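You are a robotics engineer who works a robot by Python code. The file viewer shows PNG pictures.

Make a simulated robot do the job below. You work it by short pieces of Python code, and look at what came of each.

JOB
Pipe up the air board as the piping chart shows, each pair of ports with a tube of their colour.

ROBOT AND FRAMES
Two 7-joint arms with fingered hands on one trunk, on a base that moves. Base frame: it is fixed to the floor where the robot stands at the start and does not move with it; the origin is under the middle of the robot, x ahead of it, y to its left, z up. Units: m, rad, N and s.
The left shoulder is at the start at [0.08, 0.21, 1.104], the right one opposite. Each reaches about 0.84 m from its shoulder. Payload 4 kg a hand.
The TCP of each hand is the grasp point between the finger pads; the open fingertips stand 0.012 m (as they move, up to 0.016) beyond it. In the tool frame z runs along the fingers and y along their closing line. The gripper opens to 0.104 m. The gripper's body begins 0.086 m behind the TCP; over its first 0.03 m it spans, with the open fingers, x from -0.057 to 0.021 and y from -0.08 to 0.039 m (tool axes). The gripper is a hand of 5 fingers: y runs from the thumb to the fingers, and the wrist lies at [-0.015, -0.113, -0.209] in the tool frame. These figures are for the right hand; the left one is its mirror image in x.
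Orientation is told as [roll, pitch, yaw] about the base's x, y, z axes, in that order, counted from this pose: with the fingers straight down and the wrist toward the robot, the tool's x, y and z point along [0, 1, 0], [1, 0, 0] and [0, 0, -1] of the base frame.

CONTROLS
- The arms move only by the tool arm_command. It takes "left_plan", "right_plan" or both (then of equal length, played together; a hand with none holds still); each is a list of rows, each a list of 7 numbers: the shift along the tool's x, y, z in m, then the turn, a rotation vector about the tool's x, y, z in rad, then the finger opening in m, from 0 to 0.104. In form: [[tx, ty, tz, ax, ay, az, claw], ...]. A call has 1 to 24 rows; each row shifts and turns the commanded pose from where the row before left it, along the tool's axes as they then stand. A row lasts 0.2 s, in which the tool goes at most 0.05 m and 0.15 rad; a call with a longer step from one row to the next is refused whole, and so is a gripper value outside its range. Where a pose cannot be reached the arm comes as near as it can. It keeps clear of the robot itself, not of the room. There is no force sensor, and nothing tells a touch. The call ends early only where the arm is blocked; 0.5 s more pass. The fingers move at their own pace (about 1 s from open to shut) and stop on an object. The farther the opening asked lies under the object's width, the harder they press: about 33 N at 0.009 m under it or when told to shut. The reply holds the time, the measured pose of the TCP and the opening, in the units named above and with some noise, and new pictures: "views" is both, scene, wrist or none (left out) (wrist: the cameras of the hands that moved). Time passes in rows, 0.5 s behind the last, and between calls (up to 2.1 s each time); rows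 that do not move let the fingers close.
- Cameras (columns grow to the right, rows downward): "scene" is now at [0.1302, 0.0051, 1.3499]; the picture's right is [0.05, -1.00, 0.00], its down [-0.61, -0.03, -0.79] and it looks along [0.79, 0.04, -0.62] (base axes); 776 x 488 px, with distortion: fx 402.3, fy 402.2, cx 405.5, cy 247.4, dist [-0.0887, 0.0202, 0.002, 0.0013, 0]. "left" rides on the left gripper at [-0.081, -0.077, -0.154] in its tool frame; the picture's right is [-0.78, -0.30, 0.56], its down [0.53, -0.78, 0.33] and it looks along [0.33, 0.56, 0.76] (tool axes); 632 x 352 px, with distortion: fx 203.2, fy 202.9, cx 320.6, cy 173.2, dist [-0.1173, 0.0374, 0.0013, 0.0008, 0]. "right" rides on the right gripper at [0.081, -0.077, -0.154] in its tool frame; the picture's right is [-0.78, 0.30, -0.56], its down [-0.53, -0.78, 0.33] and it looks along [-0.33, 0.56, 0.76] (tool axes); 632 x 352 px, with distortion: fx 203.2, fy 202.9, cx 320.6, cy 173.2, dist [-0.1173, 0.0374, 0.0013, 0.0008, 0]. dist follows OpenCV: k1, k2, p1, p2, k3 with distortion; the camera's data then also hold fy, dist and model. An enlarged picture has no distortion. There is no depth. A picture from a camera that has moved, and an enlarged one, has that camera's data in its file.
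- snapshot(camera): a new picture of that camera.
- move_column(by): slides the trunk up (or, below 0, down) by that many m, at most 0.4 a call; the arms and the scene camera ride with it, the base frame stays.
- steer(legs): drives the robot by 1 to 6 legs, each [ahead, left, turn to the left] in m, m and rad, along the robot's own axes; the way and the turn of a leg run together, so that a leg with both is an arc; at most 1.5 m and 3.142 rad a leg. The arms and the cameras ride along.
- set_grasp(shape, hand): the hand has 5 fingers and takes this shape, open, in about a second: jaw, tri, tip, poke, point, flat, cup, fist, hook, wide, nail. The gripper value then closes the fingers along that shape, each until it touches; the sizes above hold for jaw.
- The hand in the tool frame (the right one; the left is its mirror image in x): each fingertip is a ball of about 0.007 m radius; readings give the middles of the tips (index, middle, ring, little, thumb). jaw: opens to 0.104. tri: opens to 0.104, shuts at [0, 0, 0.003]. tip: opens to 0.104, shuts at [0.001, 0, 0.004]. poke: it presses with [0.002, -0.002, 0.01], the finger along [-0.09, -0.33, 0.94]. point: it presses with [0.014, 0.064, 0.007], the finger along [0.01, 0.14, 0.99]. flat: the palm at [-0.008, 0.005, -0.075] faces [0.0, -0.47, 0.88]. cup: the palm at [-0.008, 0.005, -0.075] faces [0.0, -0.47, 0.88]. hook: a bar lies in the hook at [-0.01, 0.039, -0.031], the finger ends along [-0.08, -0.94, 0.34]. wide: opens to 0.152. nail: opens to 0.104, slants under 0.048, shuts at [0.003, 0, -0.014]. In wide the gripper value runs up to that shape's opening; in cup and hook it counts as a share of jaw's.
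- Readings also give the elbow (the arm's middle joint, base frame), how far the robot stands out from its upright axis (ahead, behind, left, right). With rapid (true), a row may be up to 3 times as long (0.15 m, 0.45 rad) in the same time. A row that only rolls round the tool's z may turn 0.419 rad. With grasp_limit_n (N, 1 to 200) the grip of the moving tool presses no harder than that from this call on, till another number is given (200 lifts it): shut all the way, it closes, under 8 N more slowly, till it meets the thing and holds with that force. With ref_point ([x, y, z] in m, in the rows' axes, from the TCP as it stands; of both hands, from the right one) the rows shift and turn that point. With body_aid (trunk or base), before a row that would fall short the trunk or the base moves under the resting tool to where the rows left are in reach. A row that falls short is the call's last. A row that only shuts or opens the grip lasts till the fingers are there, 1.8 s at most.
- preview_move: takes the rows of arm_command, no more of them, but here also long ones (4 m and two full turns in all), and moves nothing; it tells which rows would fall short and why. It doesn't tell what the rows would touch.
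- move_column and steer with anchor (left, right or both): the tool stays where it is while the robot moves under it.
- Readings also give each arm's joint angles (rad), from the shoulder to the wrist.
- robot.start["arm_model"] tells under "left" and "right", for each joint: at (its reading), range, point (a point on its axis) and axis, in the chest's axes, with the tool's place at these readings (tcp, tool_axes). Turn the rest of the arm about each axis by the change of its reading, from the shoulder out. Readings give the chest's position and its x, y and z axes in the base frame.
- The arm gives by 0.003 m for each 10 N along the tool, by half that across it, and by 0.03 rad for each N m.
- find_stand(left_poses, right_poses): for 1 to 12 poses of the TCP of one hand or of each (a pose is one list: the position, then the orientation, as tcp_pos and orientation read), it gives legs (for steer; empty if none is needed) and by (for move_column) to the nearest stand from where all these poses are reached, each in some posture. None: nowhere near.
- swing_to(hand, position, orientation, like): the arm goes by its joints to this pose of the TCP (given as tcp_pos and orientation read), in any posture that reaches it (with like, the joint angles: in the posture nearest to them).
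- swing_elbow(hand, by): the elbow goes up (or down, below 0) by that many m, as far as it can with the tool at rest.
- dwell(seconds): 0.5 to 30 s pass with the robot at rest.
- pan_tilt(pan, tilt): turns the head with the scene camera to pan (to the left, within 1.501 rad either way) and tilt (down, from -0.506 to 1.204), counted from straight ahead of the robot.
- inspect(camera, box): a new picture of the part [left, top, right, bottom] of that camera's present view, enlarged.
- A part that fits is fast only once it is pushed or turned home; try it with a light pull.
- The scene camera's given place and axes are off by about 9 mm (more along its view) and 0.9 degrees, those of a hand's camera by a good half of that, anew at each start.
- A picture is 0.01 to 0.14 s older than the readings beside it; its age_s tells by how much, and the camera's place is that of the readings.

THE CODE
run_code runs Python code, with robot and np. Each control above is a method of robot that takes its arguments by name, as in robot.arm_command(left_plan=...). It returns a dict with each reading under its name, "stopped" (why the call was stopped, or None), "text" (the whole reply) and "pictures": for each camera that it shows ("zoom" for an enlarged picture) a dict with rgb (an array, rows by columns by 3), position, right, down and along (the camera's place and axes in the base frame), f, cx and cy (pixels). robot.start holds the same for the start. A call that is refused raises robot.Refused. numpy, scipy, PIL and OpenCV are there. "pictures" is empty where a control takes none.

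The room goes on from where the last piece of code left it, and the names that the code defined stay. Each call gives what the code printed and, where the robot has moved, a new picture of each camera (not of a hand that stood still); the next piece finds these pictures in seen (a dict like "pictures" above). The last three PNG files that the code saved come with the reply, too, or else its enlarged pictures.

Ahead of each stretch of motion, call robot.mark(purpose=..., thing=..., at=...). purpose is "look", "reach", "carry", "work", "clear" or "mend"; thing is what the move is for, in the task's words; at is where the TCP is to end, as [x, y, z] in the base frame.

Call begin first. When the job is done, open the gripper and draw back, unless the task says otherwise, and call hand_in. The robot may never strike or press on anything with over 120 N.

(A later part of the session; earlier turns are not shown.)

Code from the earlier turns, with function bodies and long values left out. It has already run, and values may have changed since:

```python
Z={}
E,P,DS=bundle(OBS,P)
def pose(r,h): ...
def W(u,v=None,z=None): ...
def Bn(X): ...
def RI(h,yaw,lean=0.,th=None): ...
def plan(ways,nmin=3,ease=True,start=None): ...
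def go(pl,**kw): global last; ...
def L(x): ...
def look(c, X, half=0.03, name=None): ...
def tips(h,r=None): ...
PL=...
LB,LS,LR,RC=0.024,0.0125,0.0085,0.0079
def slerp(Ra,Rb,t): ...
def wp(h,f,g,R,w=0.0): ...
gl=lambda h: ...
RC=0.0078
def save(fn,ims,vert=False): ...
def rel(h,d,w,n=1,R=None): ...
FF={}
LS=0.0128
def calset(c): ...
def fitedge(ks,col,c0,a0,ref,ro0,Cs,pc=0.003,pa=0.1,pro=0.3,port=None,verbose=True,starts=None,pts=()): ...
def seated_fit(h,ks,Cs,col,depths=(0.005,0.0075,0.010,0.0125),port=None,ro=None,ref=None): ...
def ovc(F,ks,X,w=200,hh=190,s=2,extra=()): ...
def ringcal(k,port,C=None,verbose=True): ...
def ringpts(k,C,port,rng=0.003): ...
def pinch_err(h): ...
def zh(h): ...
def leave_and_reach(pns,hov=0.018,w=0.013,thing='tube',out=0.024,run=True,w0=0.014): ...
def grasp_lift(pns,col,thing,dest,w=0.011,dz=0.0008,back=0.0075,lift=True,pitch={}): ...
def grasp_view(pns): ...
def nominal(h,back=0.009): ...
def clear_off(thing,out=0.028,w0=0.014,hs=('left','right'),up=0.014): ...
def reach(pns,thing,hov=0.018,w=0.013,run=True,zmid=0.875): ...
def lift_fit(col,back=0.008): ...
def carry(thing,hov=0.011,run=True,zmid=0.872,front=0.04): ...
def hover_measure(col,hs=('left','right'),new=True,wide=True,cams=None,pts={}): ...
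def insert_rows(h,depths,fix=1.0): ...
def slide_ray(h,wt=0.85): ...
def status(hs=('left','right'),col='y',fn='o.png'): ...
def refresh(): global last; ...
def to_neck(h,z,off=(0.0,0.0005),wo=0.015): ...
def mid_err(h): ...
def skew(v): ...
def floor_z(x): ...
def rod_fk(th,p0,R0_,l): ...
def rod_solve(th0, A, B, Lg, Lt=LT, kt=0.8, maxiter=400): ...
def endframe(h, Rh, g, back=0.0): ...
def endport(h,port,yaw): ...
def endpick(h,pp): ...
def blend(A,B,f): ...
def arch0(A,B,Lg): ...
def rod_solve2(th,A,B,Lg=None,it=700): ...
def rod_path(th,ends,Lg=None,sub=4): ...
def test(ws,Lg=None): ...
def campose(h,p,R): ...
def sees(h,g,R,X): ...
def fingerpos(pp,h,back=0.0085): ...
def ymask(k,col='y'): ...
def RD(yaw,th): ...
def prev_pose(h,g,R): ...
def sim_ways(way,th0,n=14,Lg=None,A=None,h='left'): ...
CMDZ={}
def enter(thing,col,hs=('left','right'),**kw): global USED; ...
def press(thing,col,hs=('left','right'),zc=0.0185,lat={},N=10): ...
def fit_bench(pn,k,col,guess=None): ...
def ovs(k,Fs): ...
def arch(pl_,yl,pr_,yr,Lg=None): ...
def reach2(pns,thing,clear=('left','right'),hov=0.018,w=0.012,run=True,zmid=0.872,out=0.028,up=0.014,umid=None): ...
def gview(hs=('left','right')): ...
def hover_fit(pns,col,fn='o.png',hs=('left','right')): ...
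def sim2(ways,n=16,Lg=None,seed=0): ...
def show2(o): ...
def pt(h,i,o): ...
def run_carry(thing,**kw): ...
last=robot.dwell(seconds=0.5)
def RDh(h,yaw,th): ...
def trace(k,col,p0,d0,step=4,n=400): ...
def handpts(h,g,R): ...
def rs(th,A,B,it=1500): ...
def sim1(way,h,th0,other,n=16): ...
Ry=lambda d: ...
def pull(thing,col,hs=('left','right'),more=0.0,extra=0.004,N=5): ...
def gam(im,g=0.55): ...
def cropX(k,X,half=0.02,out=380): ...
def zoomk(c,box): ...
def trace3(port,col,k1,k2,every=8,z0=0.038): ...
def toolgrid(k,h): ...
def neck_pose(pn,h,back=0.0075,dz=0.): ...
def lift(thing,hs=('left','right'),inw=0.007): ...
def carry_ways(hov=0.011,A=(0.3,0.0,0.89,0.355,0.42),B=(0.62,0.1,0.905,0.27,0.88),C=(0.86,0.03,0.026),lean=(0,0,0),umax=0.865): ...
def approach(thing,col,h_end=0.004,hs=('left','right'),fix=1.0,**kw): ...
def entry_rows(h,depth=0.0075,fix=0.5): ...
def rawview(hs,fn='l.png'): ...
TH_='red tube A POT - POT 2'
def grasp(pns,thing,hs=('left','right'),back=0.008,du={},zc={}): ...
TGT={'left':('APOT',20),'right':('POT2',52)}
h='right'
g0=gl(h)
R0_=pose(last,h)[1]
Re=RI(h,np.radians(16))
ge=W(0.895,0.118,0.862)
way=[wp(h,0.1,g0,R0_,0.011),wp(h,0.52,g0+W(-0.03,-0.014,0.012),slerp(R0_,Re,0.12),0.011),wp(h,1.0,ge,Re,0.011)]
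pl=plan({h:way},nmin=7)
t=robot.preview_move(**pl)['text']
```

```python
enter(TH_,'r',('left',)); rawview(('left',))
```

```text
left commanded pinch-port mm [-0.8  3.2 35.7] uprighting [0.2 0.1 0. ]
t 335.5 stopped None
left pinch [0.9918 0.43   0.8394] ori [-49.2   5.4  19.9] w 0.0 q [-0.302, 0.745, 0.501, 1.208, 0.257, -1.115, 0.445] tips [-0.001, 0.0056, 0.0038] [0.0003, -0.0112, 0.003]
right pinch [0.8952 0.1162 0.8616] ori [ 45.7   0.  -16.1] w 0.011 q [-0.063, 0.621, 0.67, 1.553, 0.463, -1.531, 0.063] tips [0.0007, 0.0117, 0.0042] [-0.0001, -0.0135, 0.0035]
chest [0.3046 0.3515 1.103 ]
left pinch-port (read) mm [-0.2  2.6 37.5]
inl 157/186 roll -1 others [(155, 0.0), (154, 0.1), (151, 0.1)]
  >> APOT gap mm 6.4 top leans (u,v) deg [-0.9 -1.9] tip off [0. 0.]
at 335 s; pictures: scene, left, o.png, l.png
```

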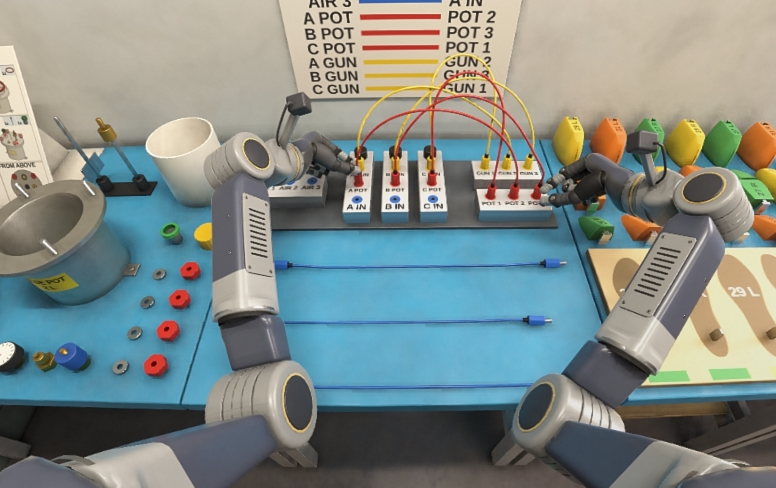

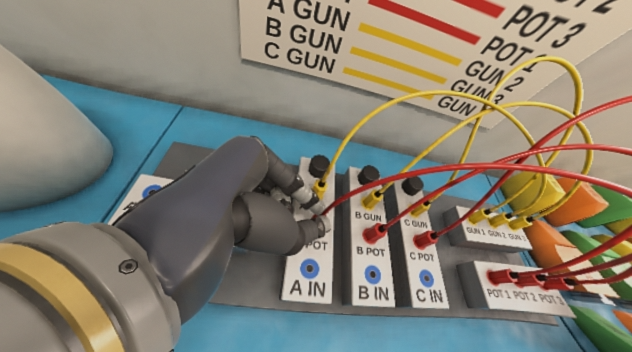

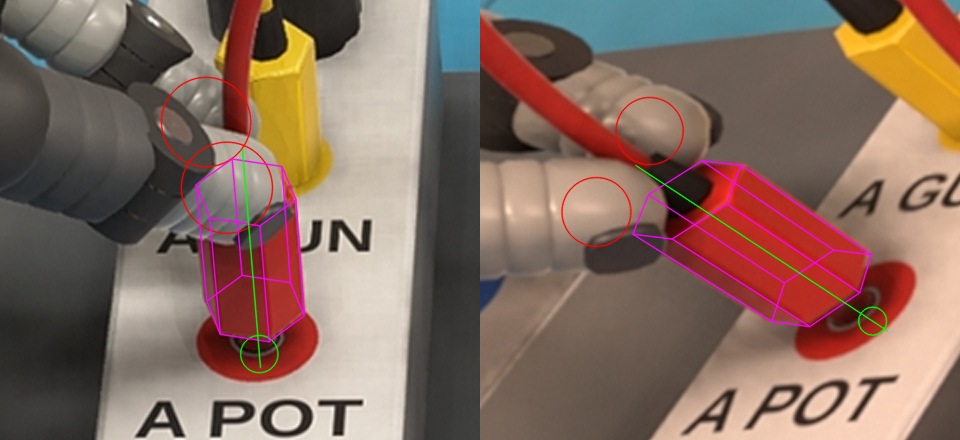

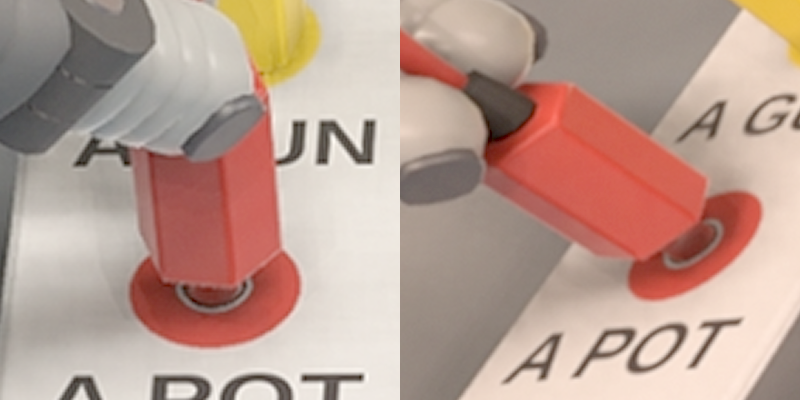

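```python
press(TH_,'r',('left',),zc=0.0175,lat={'left':(0.0002,0.0003)}); rawview(('left',))
```

```text
t 336.8 stopped None
left pinch [0.9919 0.4337 0.8307] ori [-49.8   4.9  19.9] w 0.0 q [-0.295, 0.735, 0.506, 1.183, 0.283, -1.079, 0.419] tips [-0.0084, 0.0039, 0.0047] [-0.0026, -0.0103, 0.0031]
right pinch [0.8937 0.1178 0.8622] ori [ 46.   -0.1 -16. ] w 0.011 q [-0.063, 0.623, 0.668, 1.55, 0.461, -1.527, 0.063] tips [0.0007, 0.0117, 0.0042] [-0.0001, -0.0135, 0.0035]
chest [0.3022 0.3524 1.1035]
left pinch-port (read) mm [ 1.   2.8 32.4]
inl 150/186 roll -4 others [(146, 0.4), (141, 0.1), (140, 0.2)]
  >> APOT gap mm 4.0 top leans (u,v) deg [ 2.2 -2.7] tip off [-0.2  0.3]
at 337 s; pictures: scene, left, o.png, l.png
```

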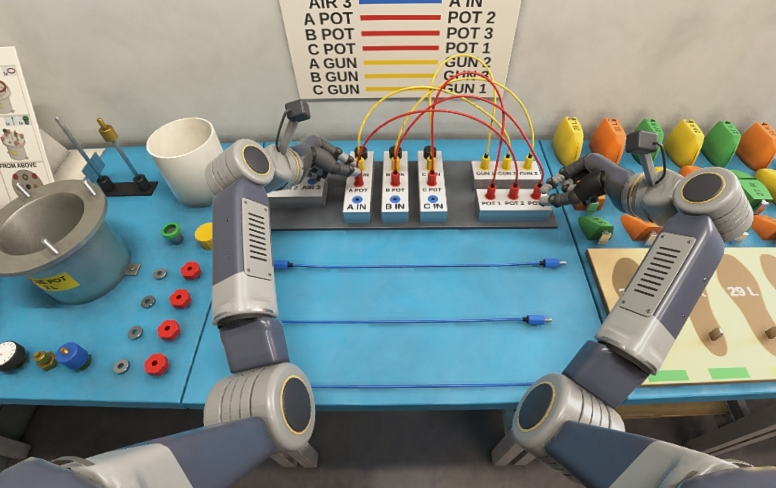

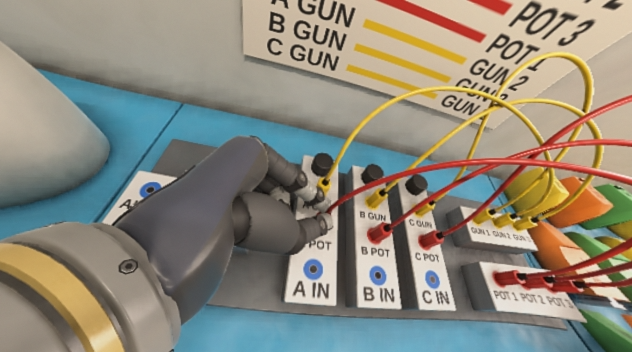

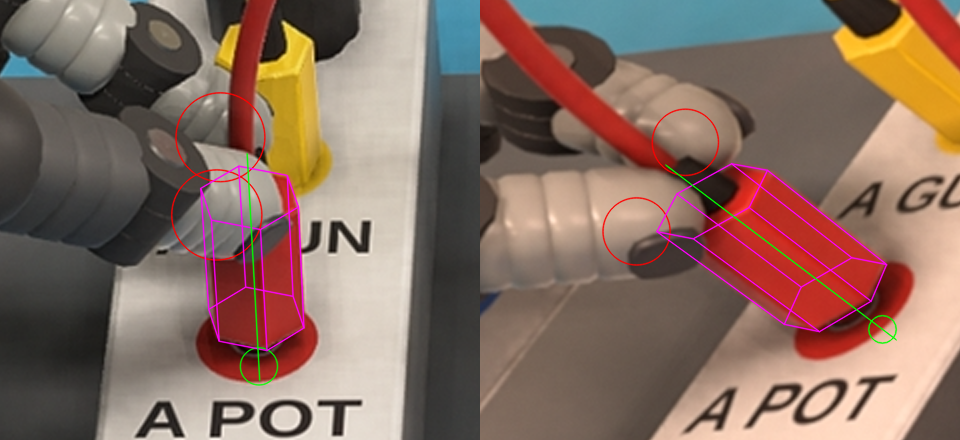

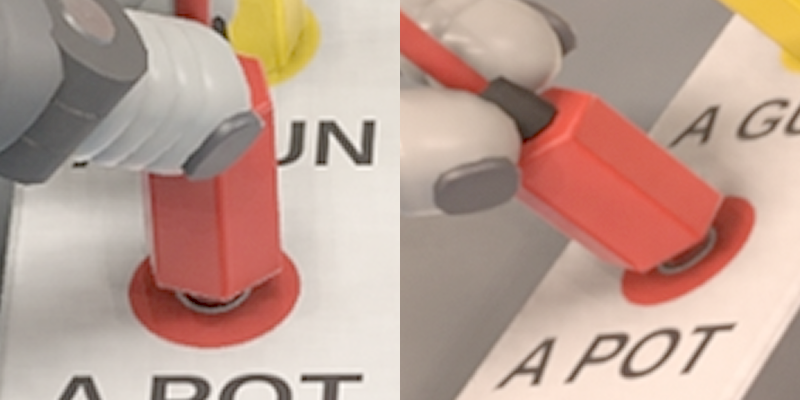

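```python
def padinfo(h):
    F=FF[h];ti,tb=tips(h)
    print('plug top - port',(Bn(F['c']-P[TGT[h][0]])*1000).round(1),'index - top',(Bn(ti-F['c'])*1000).round(1),'thumb - top',(Bn(tb-F['c'])*1000).round(1))
padinfo('left');print(LB,LS,LR,RC)
p,R=pose(last,'left');print([(Bn(p+R@np.array(t))).round(3).tolist() for t in last['left_fingertips']])
k1=look('scene',P['APOT']+W(0,0.04,0.03),0.055);k2=look('right',P['APOT']+W(0,0.04,0.03),0.07)
save('o.png',[gam(Z[k1]['rgb']),gam(Z[k2]['rgb'])])
```

```text
plug top - port [ 1.2 -1.5 27.9] index - top [7.5 4.4 5.6] thumb - top [-7.8  4.2  3.4]
0.024 0.0128 0.0085 0.0078
[[0.998, 0.43, 0.836], [0.975, 0.483, 0.864], [0.966, 0.498, 0.856], [0.961, 0.508, 0.85], [0.983, 0.429, 0.833]]
at 337 s; pictures: o.png
```

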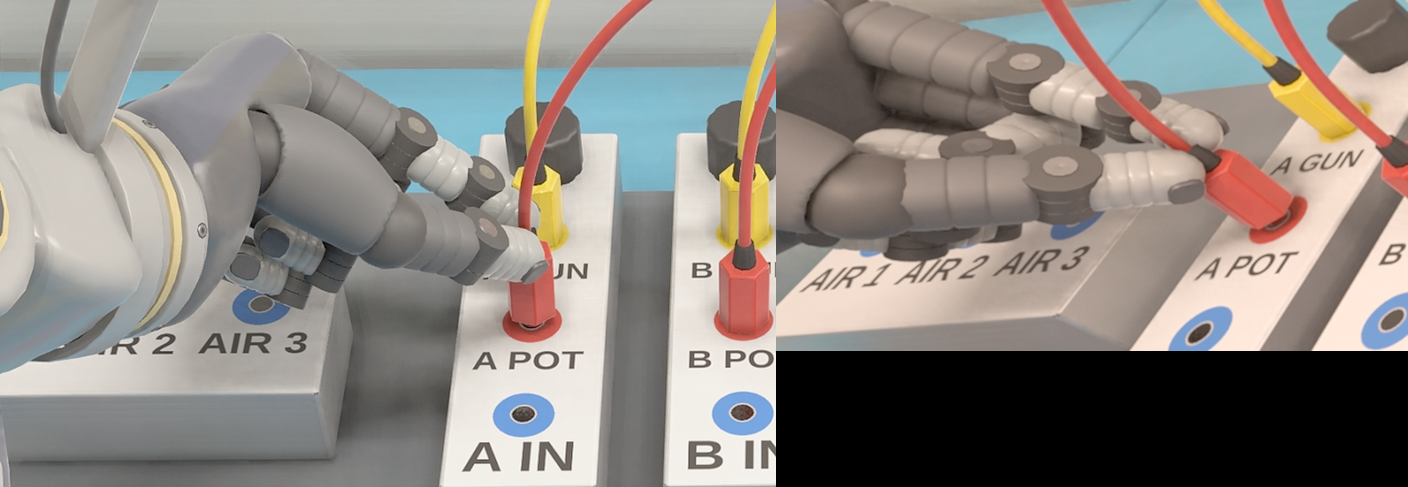

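```python
h='left'
pl={'left_plan':rel(h,[-0.0014,0.0012,0.0],0.0,2)+rel(h,[0,0,-0.003],0.0,3)}
CMDZ[h]-=0.003
robot.mark(purpose='work',thing=TH_,at=L(P['APOT']+[0,0,0.029]))
go(pl,grasp_limit_n=10);status(('left',),col='r');padinfo('left');rawview(('left',))
```

```text
t 338.0 stopped None
left pinch [0.9903 0.4343 0.8269] ori [-49.7   4.9  19.9] w 0.0 q [-0.295, 0.724, 0.506, 1.189, 0.288, -1.075, 0.415] tips [-0.0084, 0.0039, 0.0047] [-0.0026, -0.0103, 0.0031]
right pinch [0.894  0.1178 0.8623] ori [ 45.8  -0.1 -16. ] w 0.011 q [-0.063, 0.623, 0.668, 1.552, 0.461, -1.529, 0.063] tips [0.0007, 0.0117, 0.0042] [-0.0001, -0.0135, 0.0035]
chest [0.3028 0.3525 1.1034]
left pinch-port (read) mm [-0.5  3.4 28.6]
inl 132/188 roll -4 others [(119, 0.1), (104, 4.2), (104, 4.0)]
  >> APOT gap mm -1.6 top leans (u,v) deg [ 0.9 -0. ] tip off [-0.4 -0.3]
plug top - port [ 0.2 -0.3 22.4] index - top [7.  3.8 7.3] thumb - top [-8.3  3.6  5.1]
at 338 s; pictures: scene, left, o.png, l.png
```

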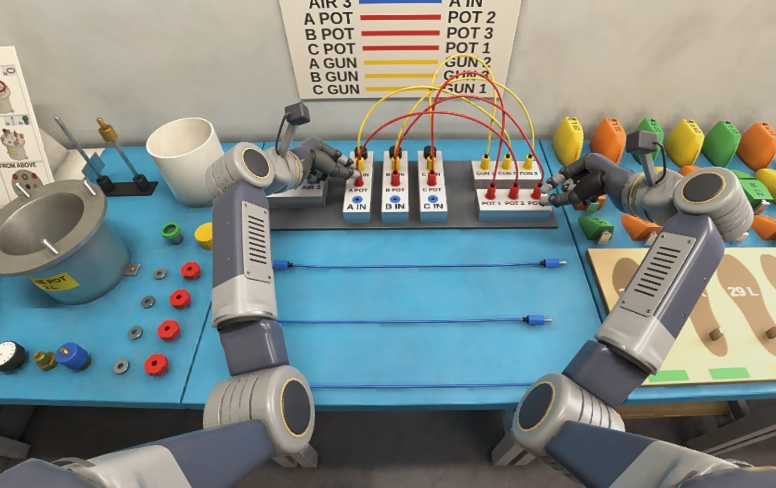

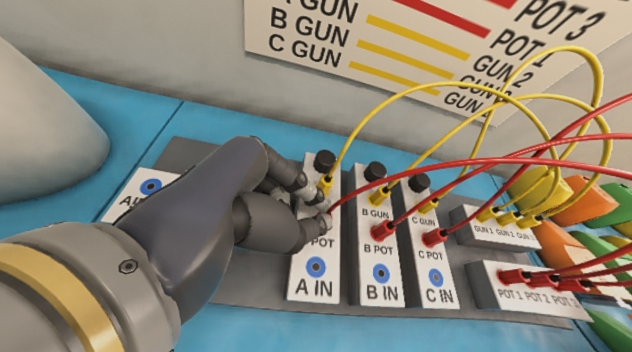

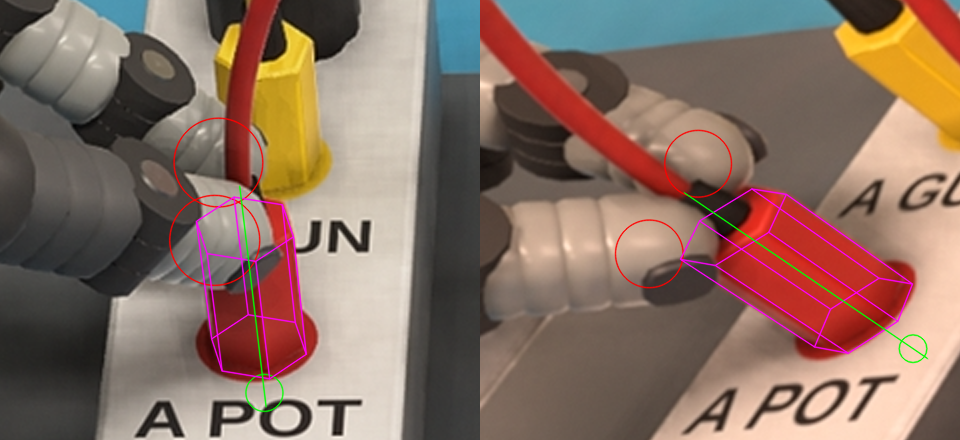

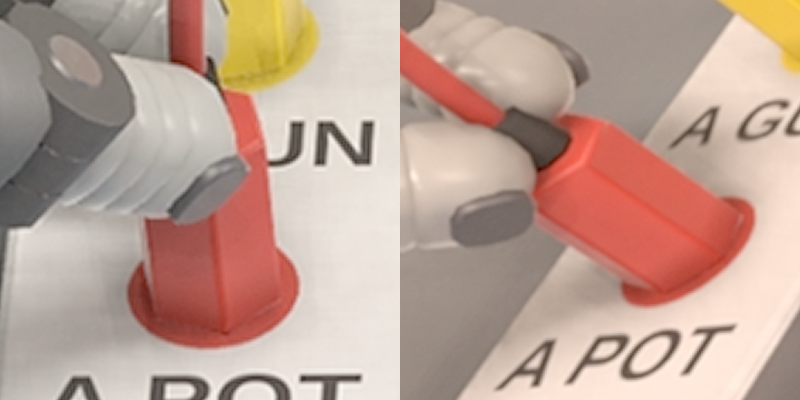

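```python
pull(TH_,'r',('left',),more=0.0,N=6); rawview(('left',))
for pn,gs in (('R3',(0.8284,0.1061)),('R6',(0.724,0.155))):
    k=look('scene',W(gs[0],gs[1]-0.01,0.7675),0.04);F=fit_bench(pn,k,'b',guess=gs)
```

```text
t 339.4 stopped None
left pinch [0.9889 0.4333 0.836 ] ori [-49.    5.5  19.8] w 0.0 q [-0.297, 0.738, 0.499, 1.211, 0.262, -1.119, 0.438] tips [-0.0017, 0.0003, 0.0031] [0.0, -0.0057, 0.0031]
right pinch [0.895  0.1173 0.8608] ori [ 45.8   0.  -16. ] w 0.011 q [-0.063, 0.623, 0.67, 1.555, 0.463, -1.531, 0.063] tips [0.0007, 0.0117, 0.0042] [-0.0001, -0.0135, 0.0035]
chest [0.3059 0.3538 1.1032]
left pinch-port (read) mm [-2.9  5.8 34.6]
inl 144/189 roll -3 others [(131, 0.2), (117, 3.4), (111, 2.6)]
  >> APOT gap mm -0.6 top leans (u,v) deg [ 0.5 -1.6] tip off [-0.3 -0.1]
R3 [0.8284 0.1061 0.7675 0.0097]
R6 [ 0.7219  0.1556  0.7675 -0.0503]
at 339 s; pictures: scene, left, o.png, l.png
```

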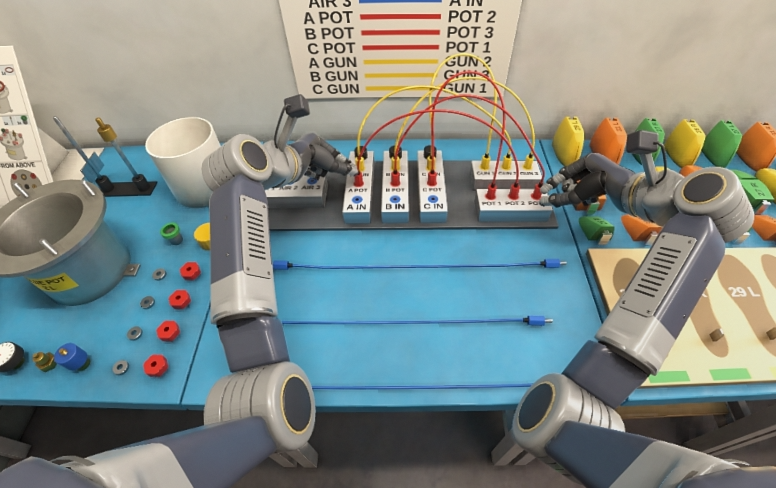

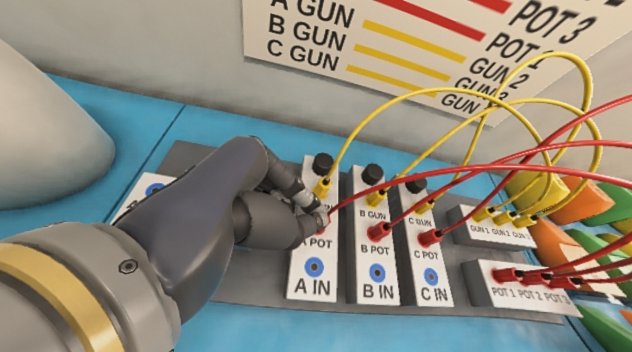

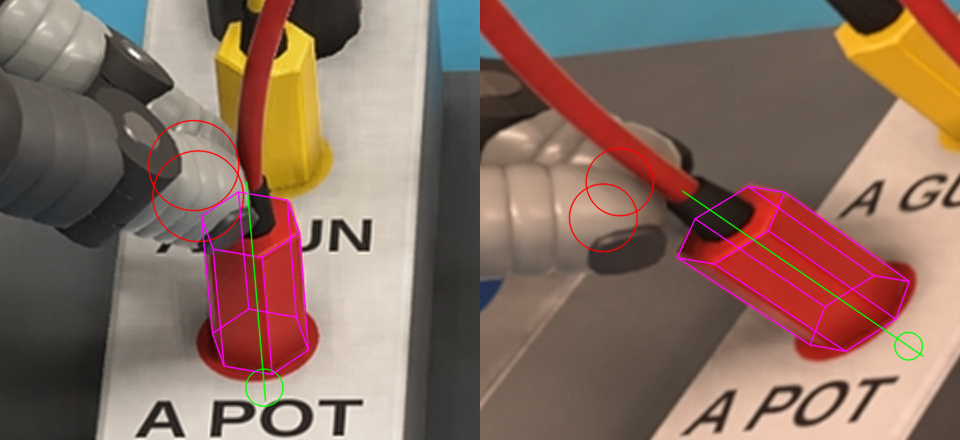

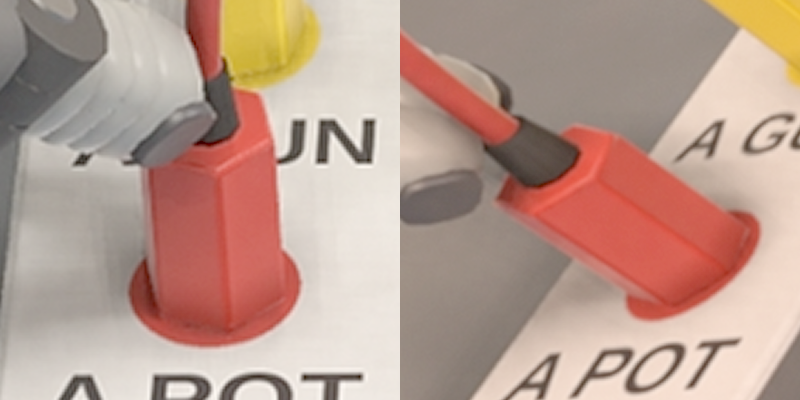

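```python
PNS={'left':'L3','right':'R3'};TH_='blue tube AIR 3 - A IN'
r=reach2(PNS,TH_,clear=('left',),w=0.011,umid=0.885)
if 'left_plan' not in r: hover_fit(PNS,'b')
```

```text
23
every row is in reach

t 344.3 stopped None
left pinch [0.8299 0.5295 0.7864] ori [44.2 -1.   0. ] w 0.0098 q [-0.332, 0.407, -0.195, 1.545, -0.833, -1.552, 0.099] tips [-0.0008, 0.0126, 0.004] [0.0, -0.0132, 0.0032]
right pinch [0.8279 0.116  0.787 ] ori [-44.1  -1.4   0.5] w 0.011 q [-0.278, 0.319, -0.047, 1.658, -0.805, -1.417, -0.051] tips [0.0007, 0.0117, 0.0042] [-0.0001, -0.0135, 0.0035]
chest [0.3034 0.3527 1.1032]
inl 55/77 roll -0 others [(55, 0.0), (55, 0.0), (55, 0.0)]
inl 48/53 roll -3 others [(44, 0.0), (43, 0.0), (43, 0.0)]
L3 [0.8277 0.5383 0.7672 0.0482] scene [0.8283 0.5383 0.7675] slide 1.001
inl 65/70 roll -8 others [(59, 0.1), (58, 0.1), (58, 0.1)]
inl 36/50 roll 1 others [(34, 0.1), (34, 0.1), (33, 0.1)]
R3 [0.8278 0.1063 0.7668 0.0061] scene [0.8283 0.1063 0.7675] slide 0.999
at 344 s; pictures: scene, right, left, o.png
```

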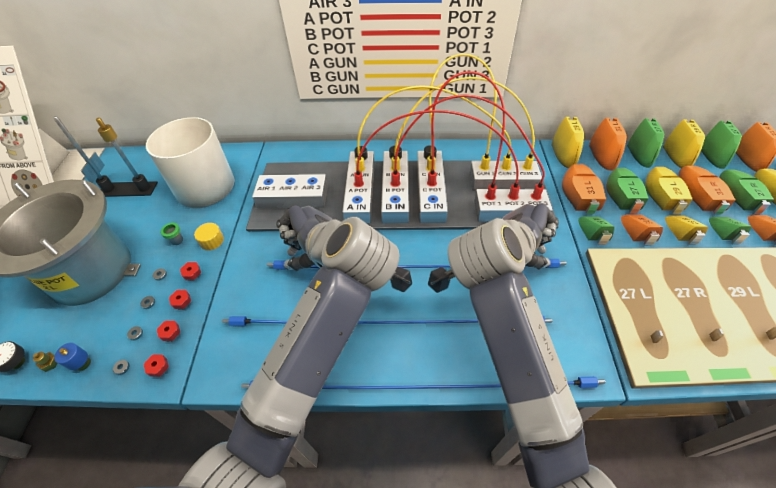

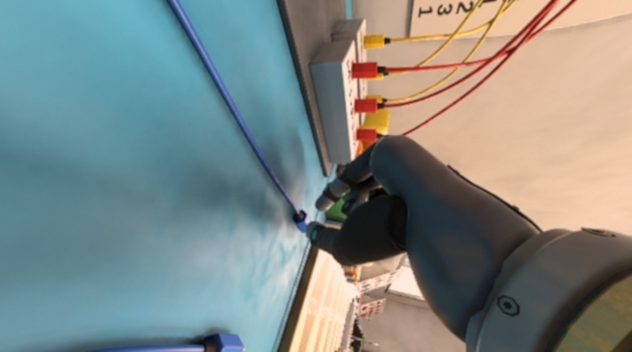

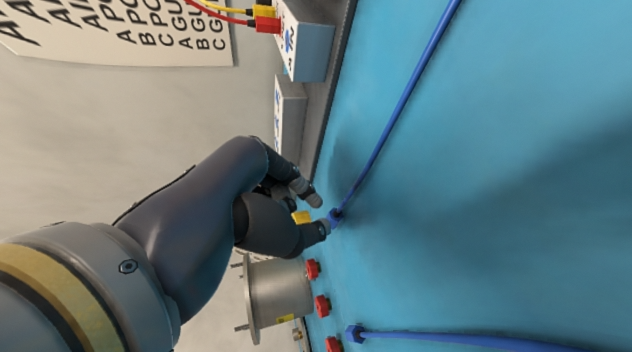

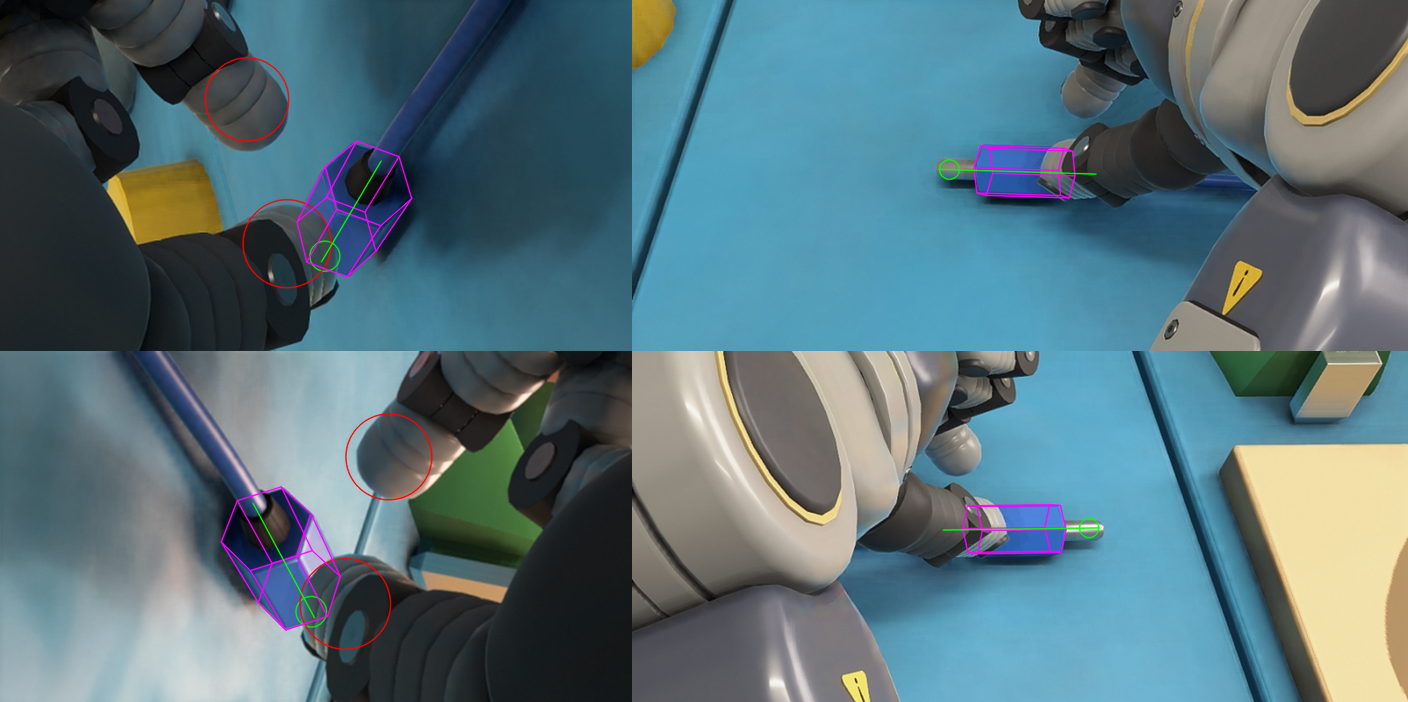

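```python
ims=[]
for pn,gs in (('L6',(0.723,0.588)),('R9',(0.625,0.10))):
    k=look('scene',W(gs[0],gs[1],0.7675),0.04);F=fit_bench(pn,k,'b',guess=gs);ims.append(ovs(k,[F]))
save('b.png',ims)
PL['L3'][3]=0.012;PL['L3'][0]=0.8279
grasp(PNS,TH_)
```

```text
L6 [ 0.7237  0.5875  0.7675 -0.0049]
R9 [ 0.6235  0.1017  0.7675 -0.0052]
t 346.7 stopped None
left pinch [0.8269 0.531  0.7688] ori [43.8 -1.  -0.9] w 0.0 q [-0.326, 0.368, -0.195, 1.538, -0.827, -1.503, 0.124] tips [-0.0011, 0.0084, 0.0052] [0.0, -0.0098, 0.0026]
right pinch [0.8295 0.1127 0.7682] ori [-44.1  -0.6   0. ] w 0.0 q [-0.274, 0.304, -0.045, 1.616, -0.81, -1.386, -0.014] tips [0.0008, 0.005, 0.0055] [0.0001, -0.0106, 0.0028]
chest [0.3031 0.3527 1.1032]
left off target mm [-0.9  0.6  1. ] tips apart 18.4 w 0.0
right off target mm [ 1.8 -1.6  0.3] tips apart 15.8 w 0.0
at 347 s; pictures: scene, right, left, b.png, o.png
```

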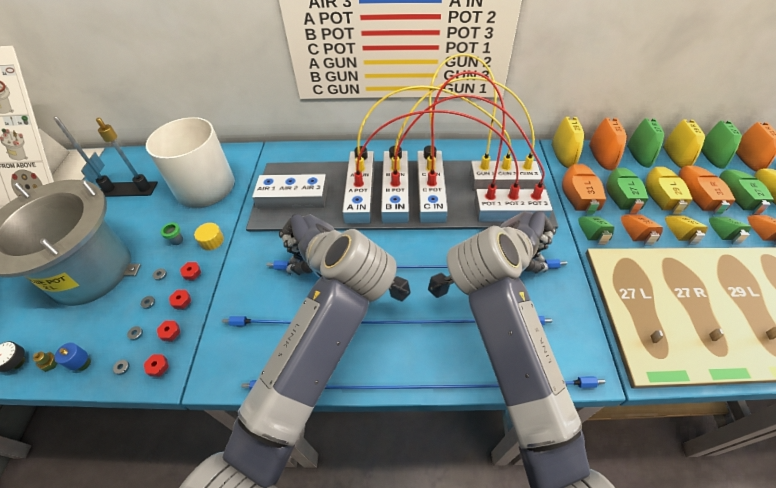

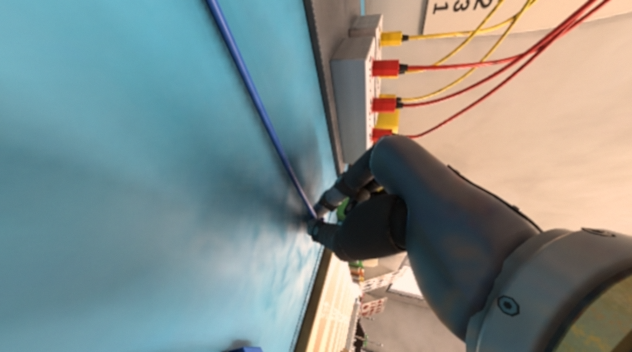

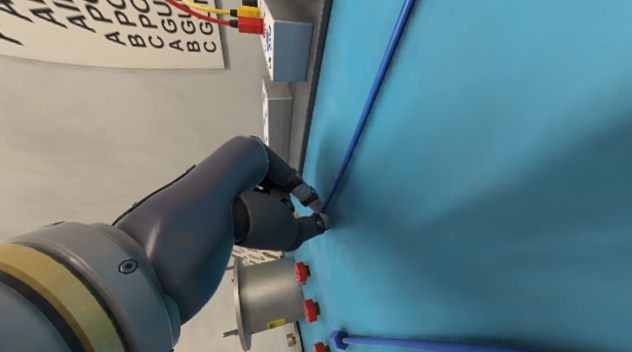

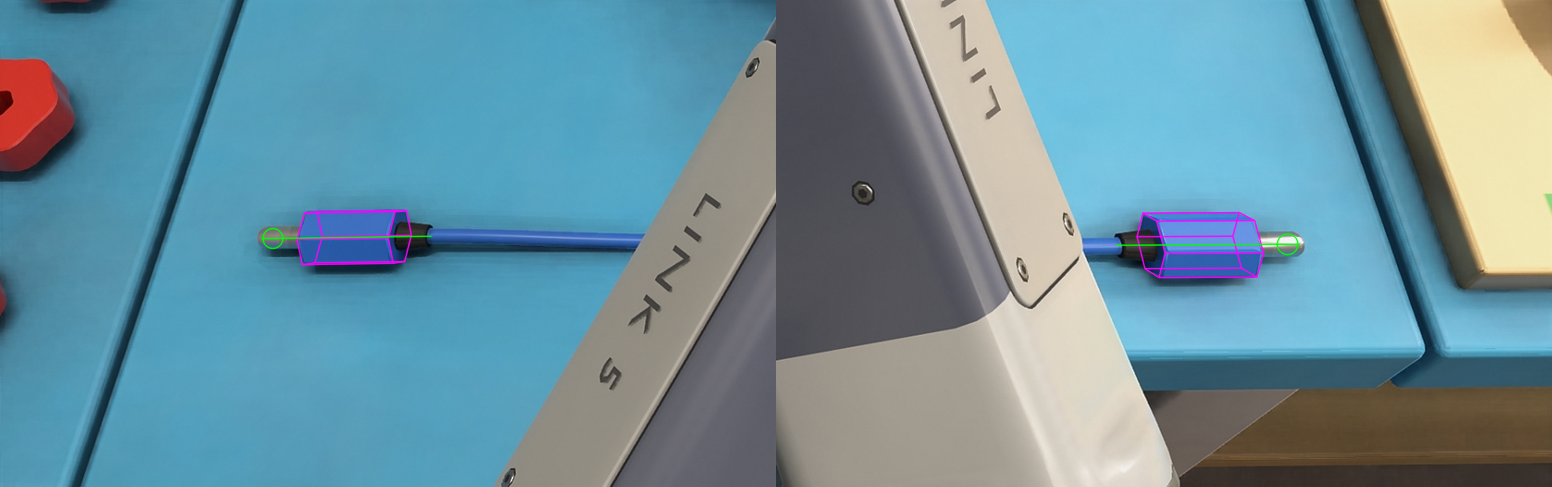

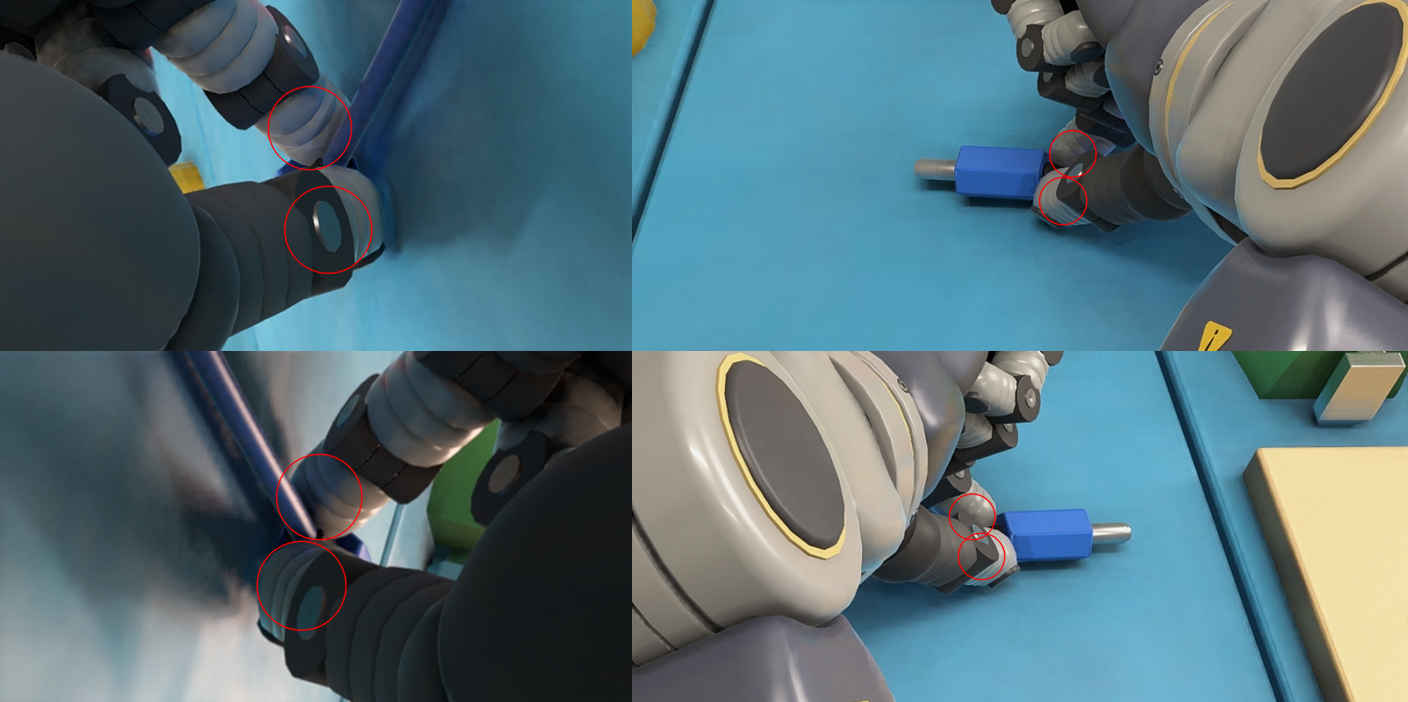

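```python
lift(TH_); print(last['left_gripper_width'],last['right_gripper_width'])
nominal('left',0.0065);nominal('right',0.0065)
TGT={'left':('AIR3',20),'right':('AIN',22)}
kw=dict(A=(0.3,0,0.89,0.365,0.42),B=(0.6,0.1,0.905,0.25,0.85),C=(0.85,0.03,0.026))
ways=carry_ways(**kw);show2(sim2(ways));pl=plan(ways,nmin=16);print(len(pl['left_plan']))
```

```text
t 348.0 stopped None
left pinch [0.8277 0.5247 0.7904] ori [43.8 -0.9 -0.9] w 0.0 q [-0.34, 0.408, -0.197, 1.562, -0.82, -1.562, 0.086] tips [-0.0009, 0.0066, 0.0049] [0.0004, -0.0103, 0.0042]
right pinch [0.8286 0.1194 0.7924] ori [-44.1  -0.7   0.1] w 0.0 q [-0.288, 0.342, -0.052, 1.648, -0.808, -1.449, -0.051] tips [0.0008, 0.005, 0.0055] [0.0001, -0.0106, 0.0028]
chest [0.3034 0.3526 1.1032]
[17.0, 15.8] span 0.40525332321033714
0.0 0.0
   bend   7  12  14  16  16   9   4   2   1   1   0   2   4   5   6   7   7
   side   5   1   1   0   5   9   7   4   3   2   2   2   2   3   3   4   4
  mid u  79  83  83  84  88  92  90  88  87  86  86  88  91  93  95  96  97
  mid z  76  77  79  81  84  91  98 101 103 104 105 106 106 106 105 104 103
  low z   0   0   0   0   0  91   0   0   0   0   0   0  90  89  88  87  86
 hand u  83  83  83  83  83  83  83  83  84  84  85  87  90  93  95  96  97
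 hand z  79  82  85  87  88  89  90  90  90  91  91  90  90  89  88  87  86
   span  40  40  39  39  37  36  34  32  29  26  24  20  16  13  12  11  11
23
at 348 s; pictures: scene, right, left, o.png
```

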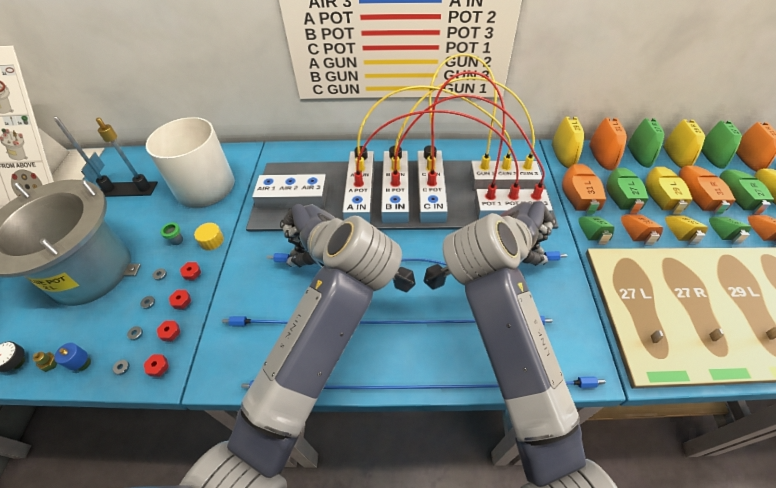

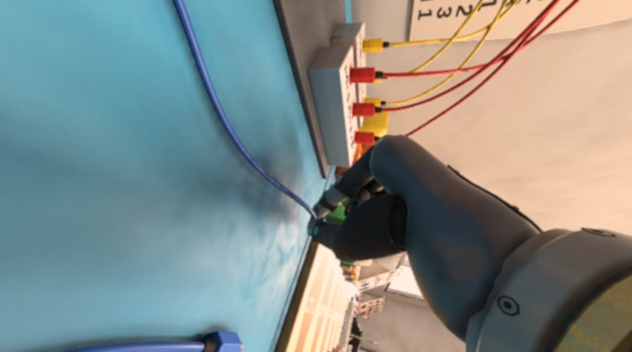

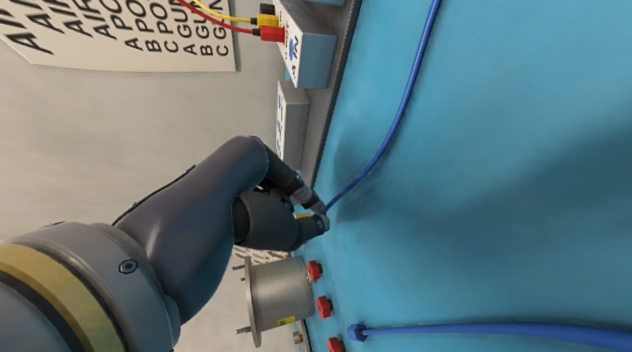

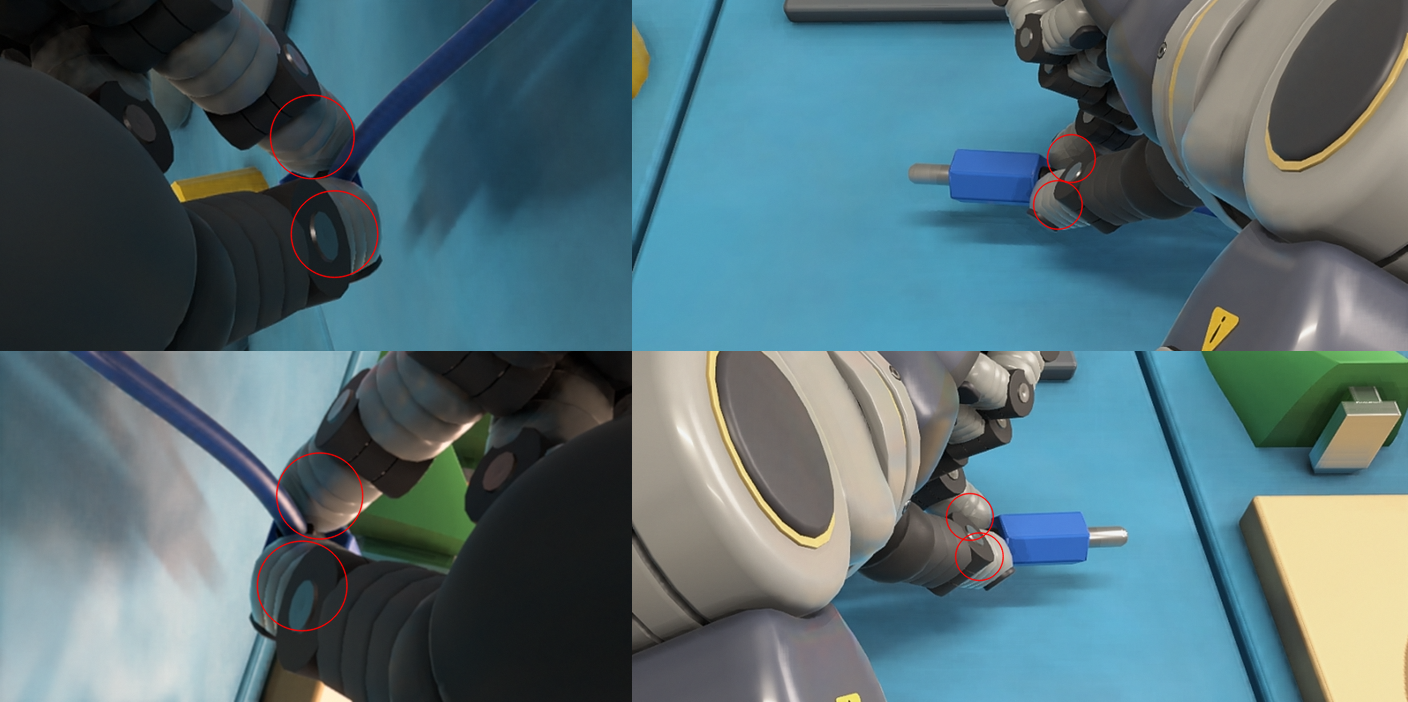

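```python
r=run_carry(TH_,**kw)
if r:
    print([round(np.linalg.norm(np.subtract(*tips(h)))*1000,1) for h in ('left','right')])
    CAMS={};hover_measure('b');rawview(('left','right'))
```

```text
23
every row is in reach

t 353.5 stopped None
left pinch [0.9962 0.5163 0.8559] ori [-46.   -0.2  20.2] w 0.0 q [-0.15, 0.77, 0.51, 1.237, 0.309, -1.187, 0.251] tips [-0.0018, 0.0061, 0.0049] [0.0004, -0.0103, 0.0042]
right pinch [0.9444 0.4254 0.8559] ori [ 46.4   0.2 -22. ] w 0.0 q [-0.641, 0.672, 0.367, 1.351, -0.117, -1.0, 0.908] tips [0.0017, 0.0032, 0.0046] [0.0, -0.0122, 0.0048]
chest [0.306  0.353  1.1037]
[16.6, 15.5]
s_526 ring pts 74 / 72 shift mm [-0.2  -0.15]
r_527 ring pts 31 / 65 shift mm [0.05 0.14]
inl 109/126 roll 2 others [(109, 0.0), (108, 0.1), (108, 0.1)]
left pivot -1.8 side 7.4 roll 2 tips (along,up,side) mm [[-4.8, 2.2, 9.5], [-5.9, 4.2, -6.8]]
  >> left AIR3 tip offset mm [ 1.76 -2.56 11.27] axis tilt deg [7.7 1. ]
s_528 ring pts 74 / 72 shift mm [-0.07 -0.23]
l_529 ring pts 44 / 54 shift mm [1.37 0.41]
inl 95/112 roll 4 others [(92, 0.1), (92, 0.0), (92, 0.0)]
right pivot -6.3 side 6.7 roll 4 tips (along,up,side) mm [[-4.8, 3.2, 6.3], [-5.3, 4.4, -9.2]]
  >> right AIN tip offset mm [ 2.2   7.12 12.57] axis tilt deg [8.5 3.7]
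at 354 s; pictures: scene, right, left, o.png, l.png
```

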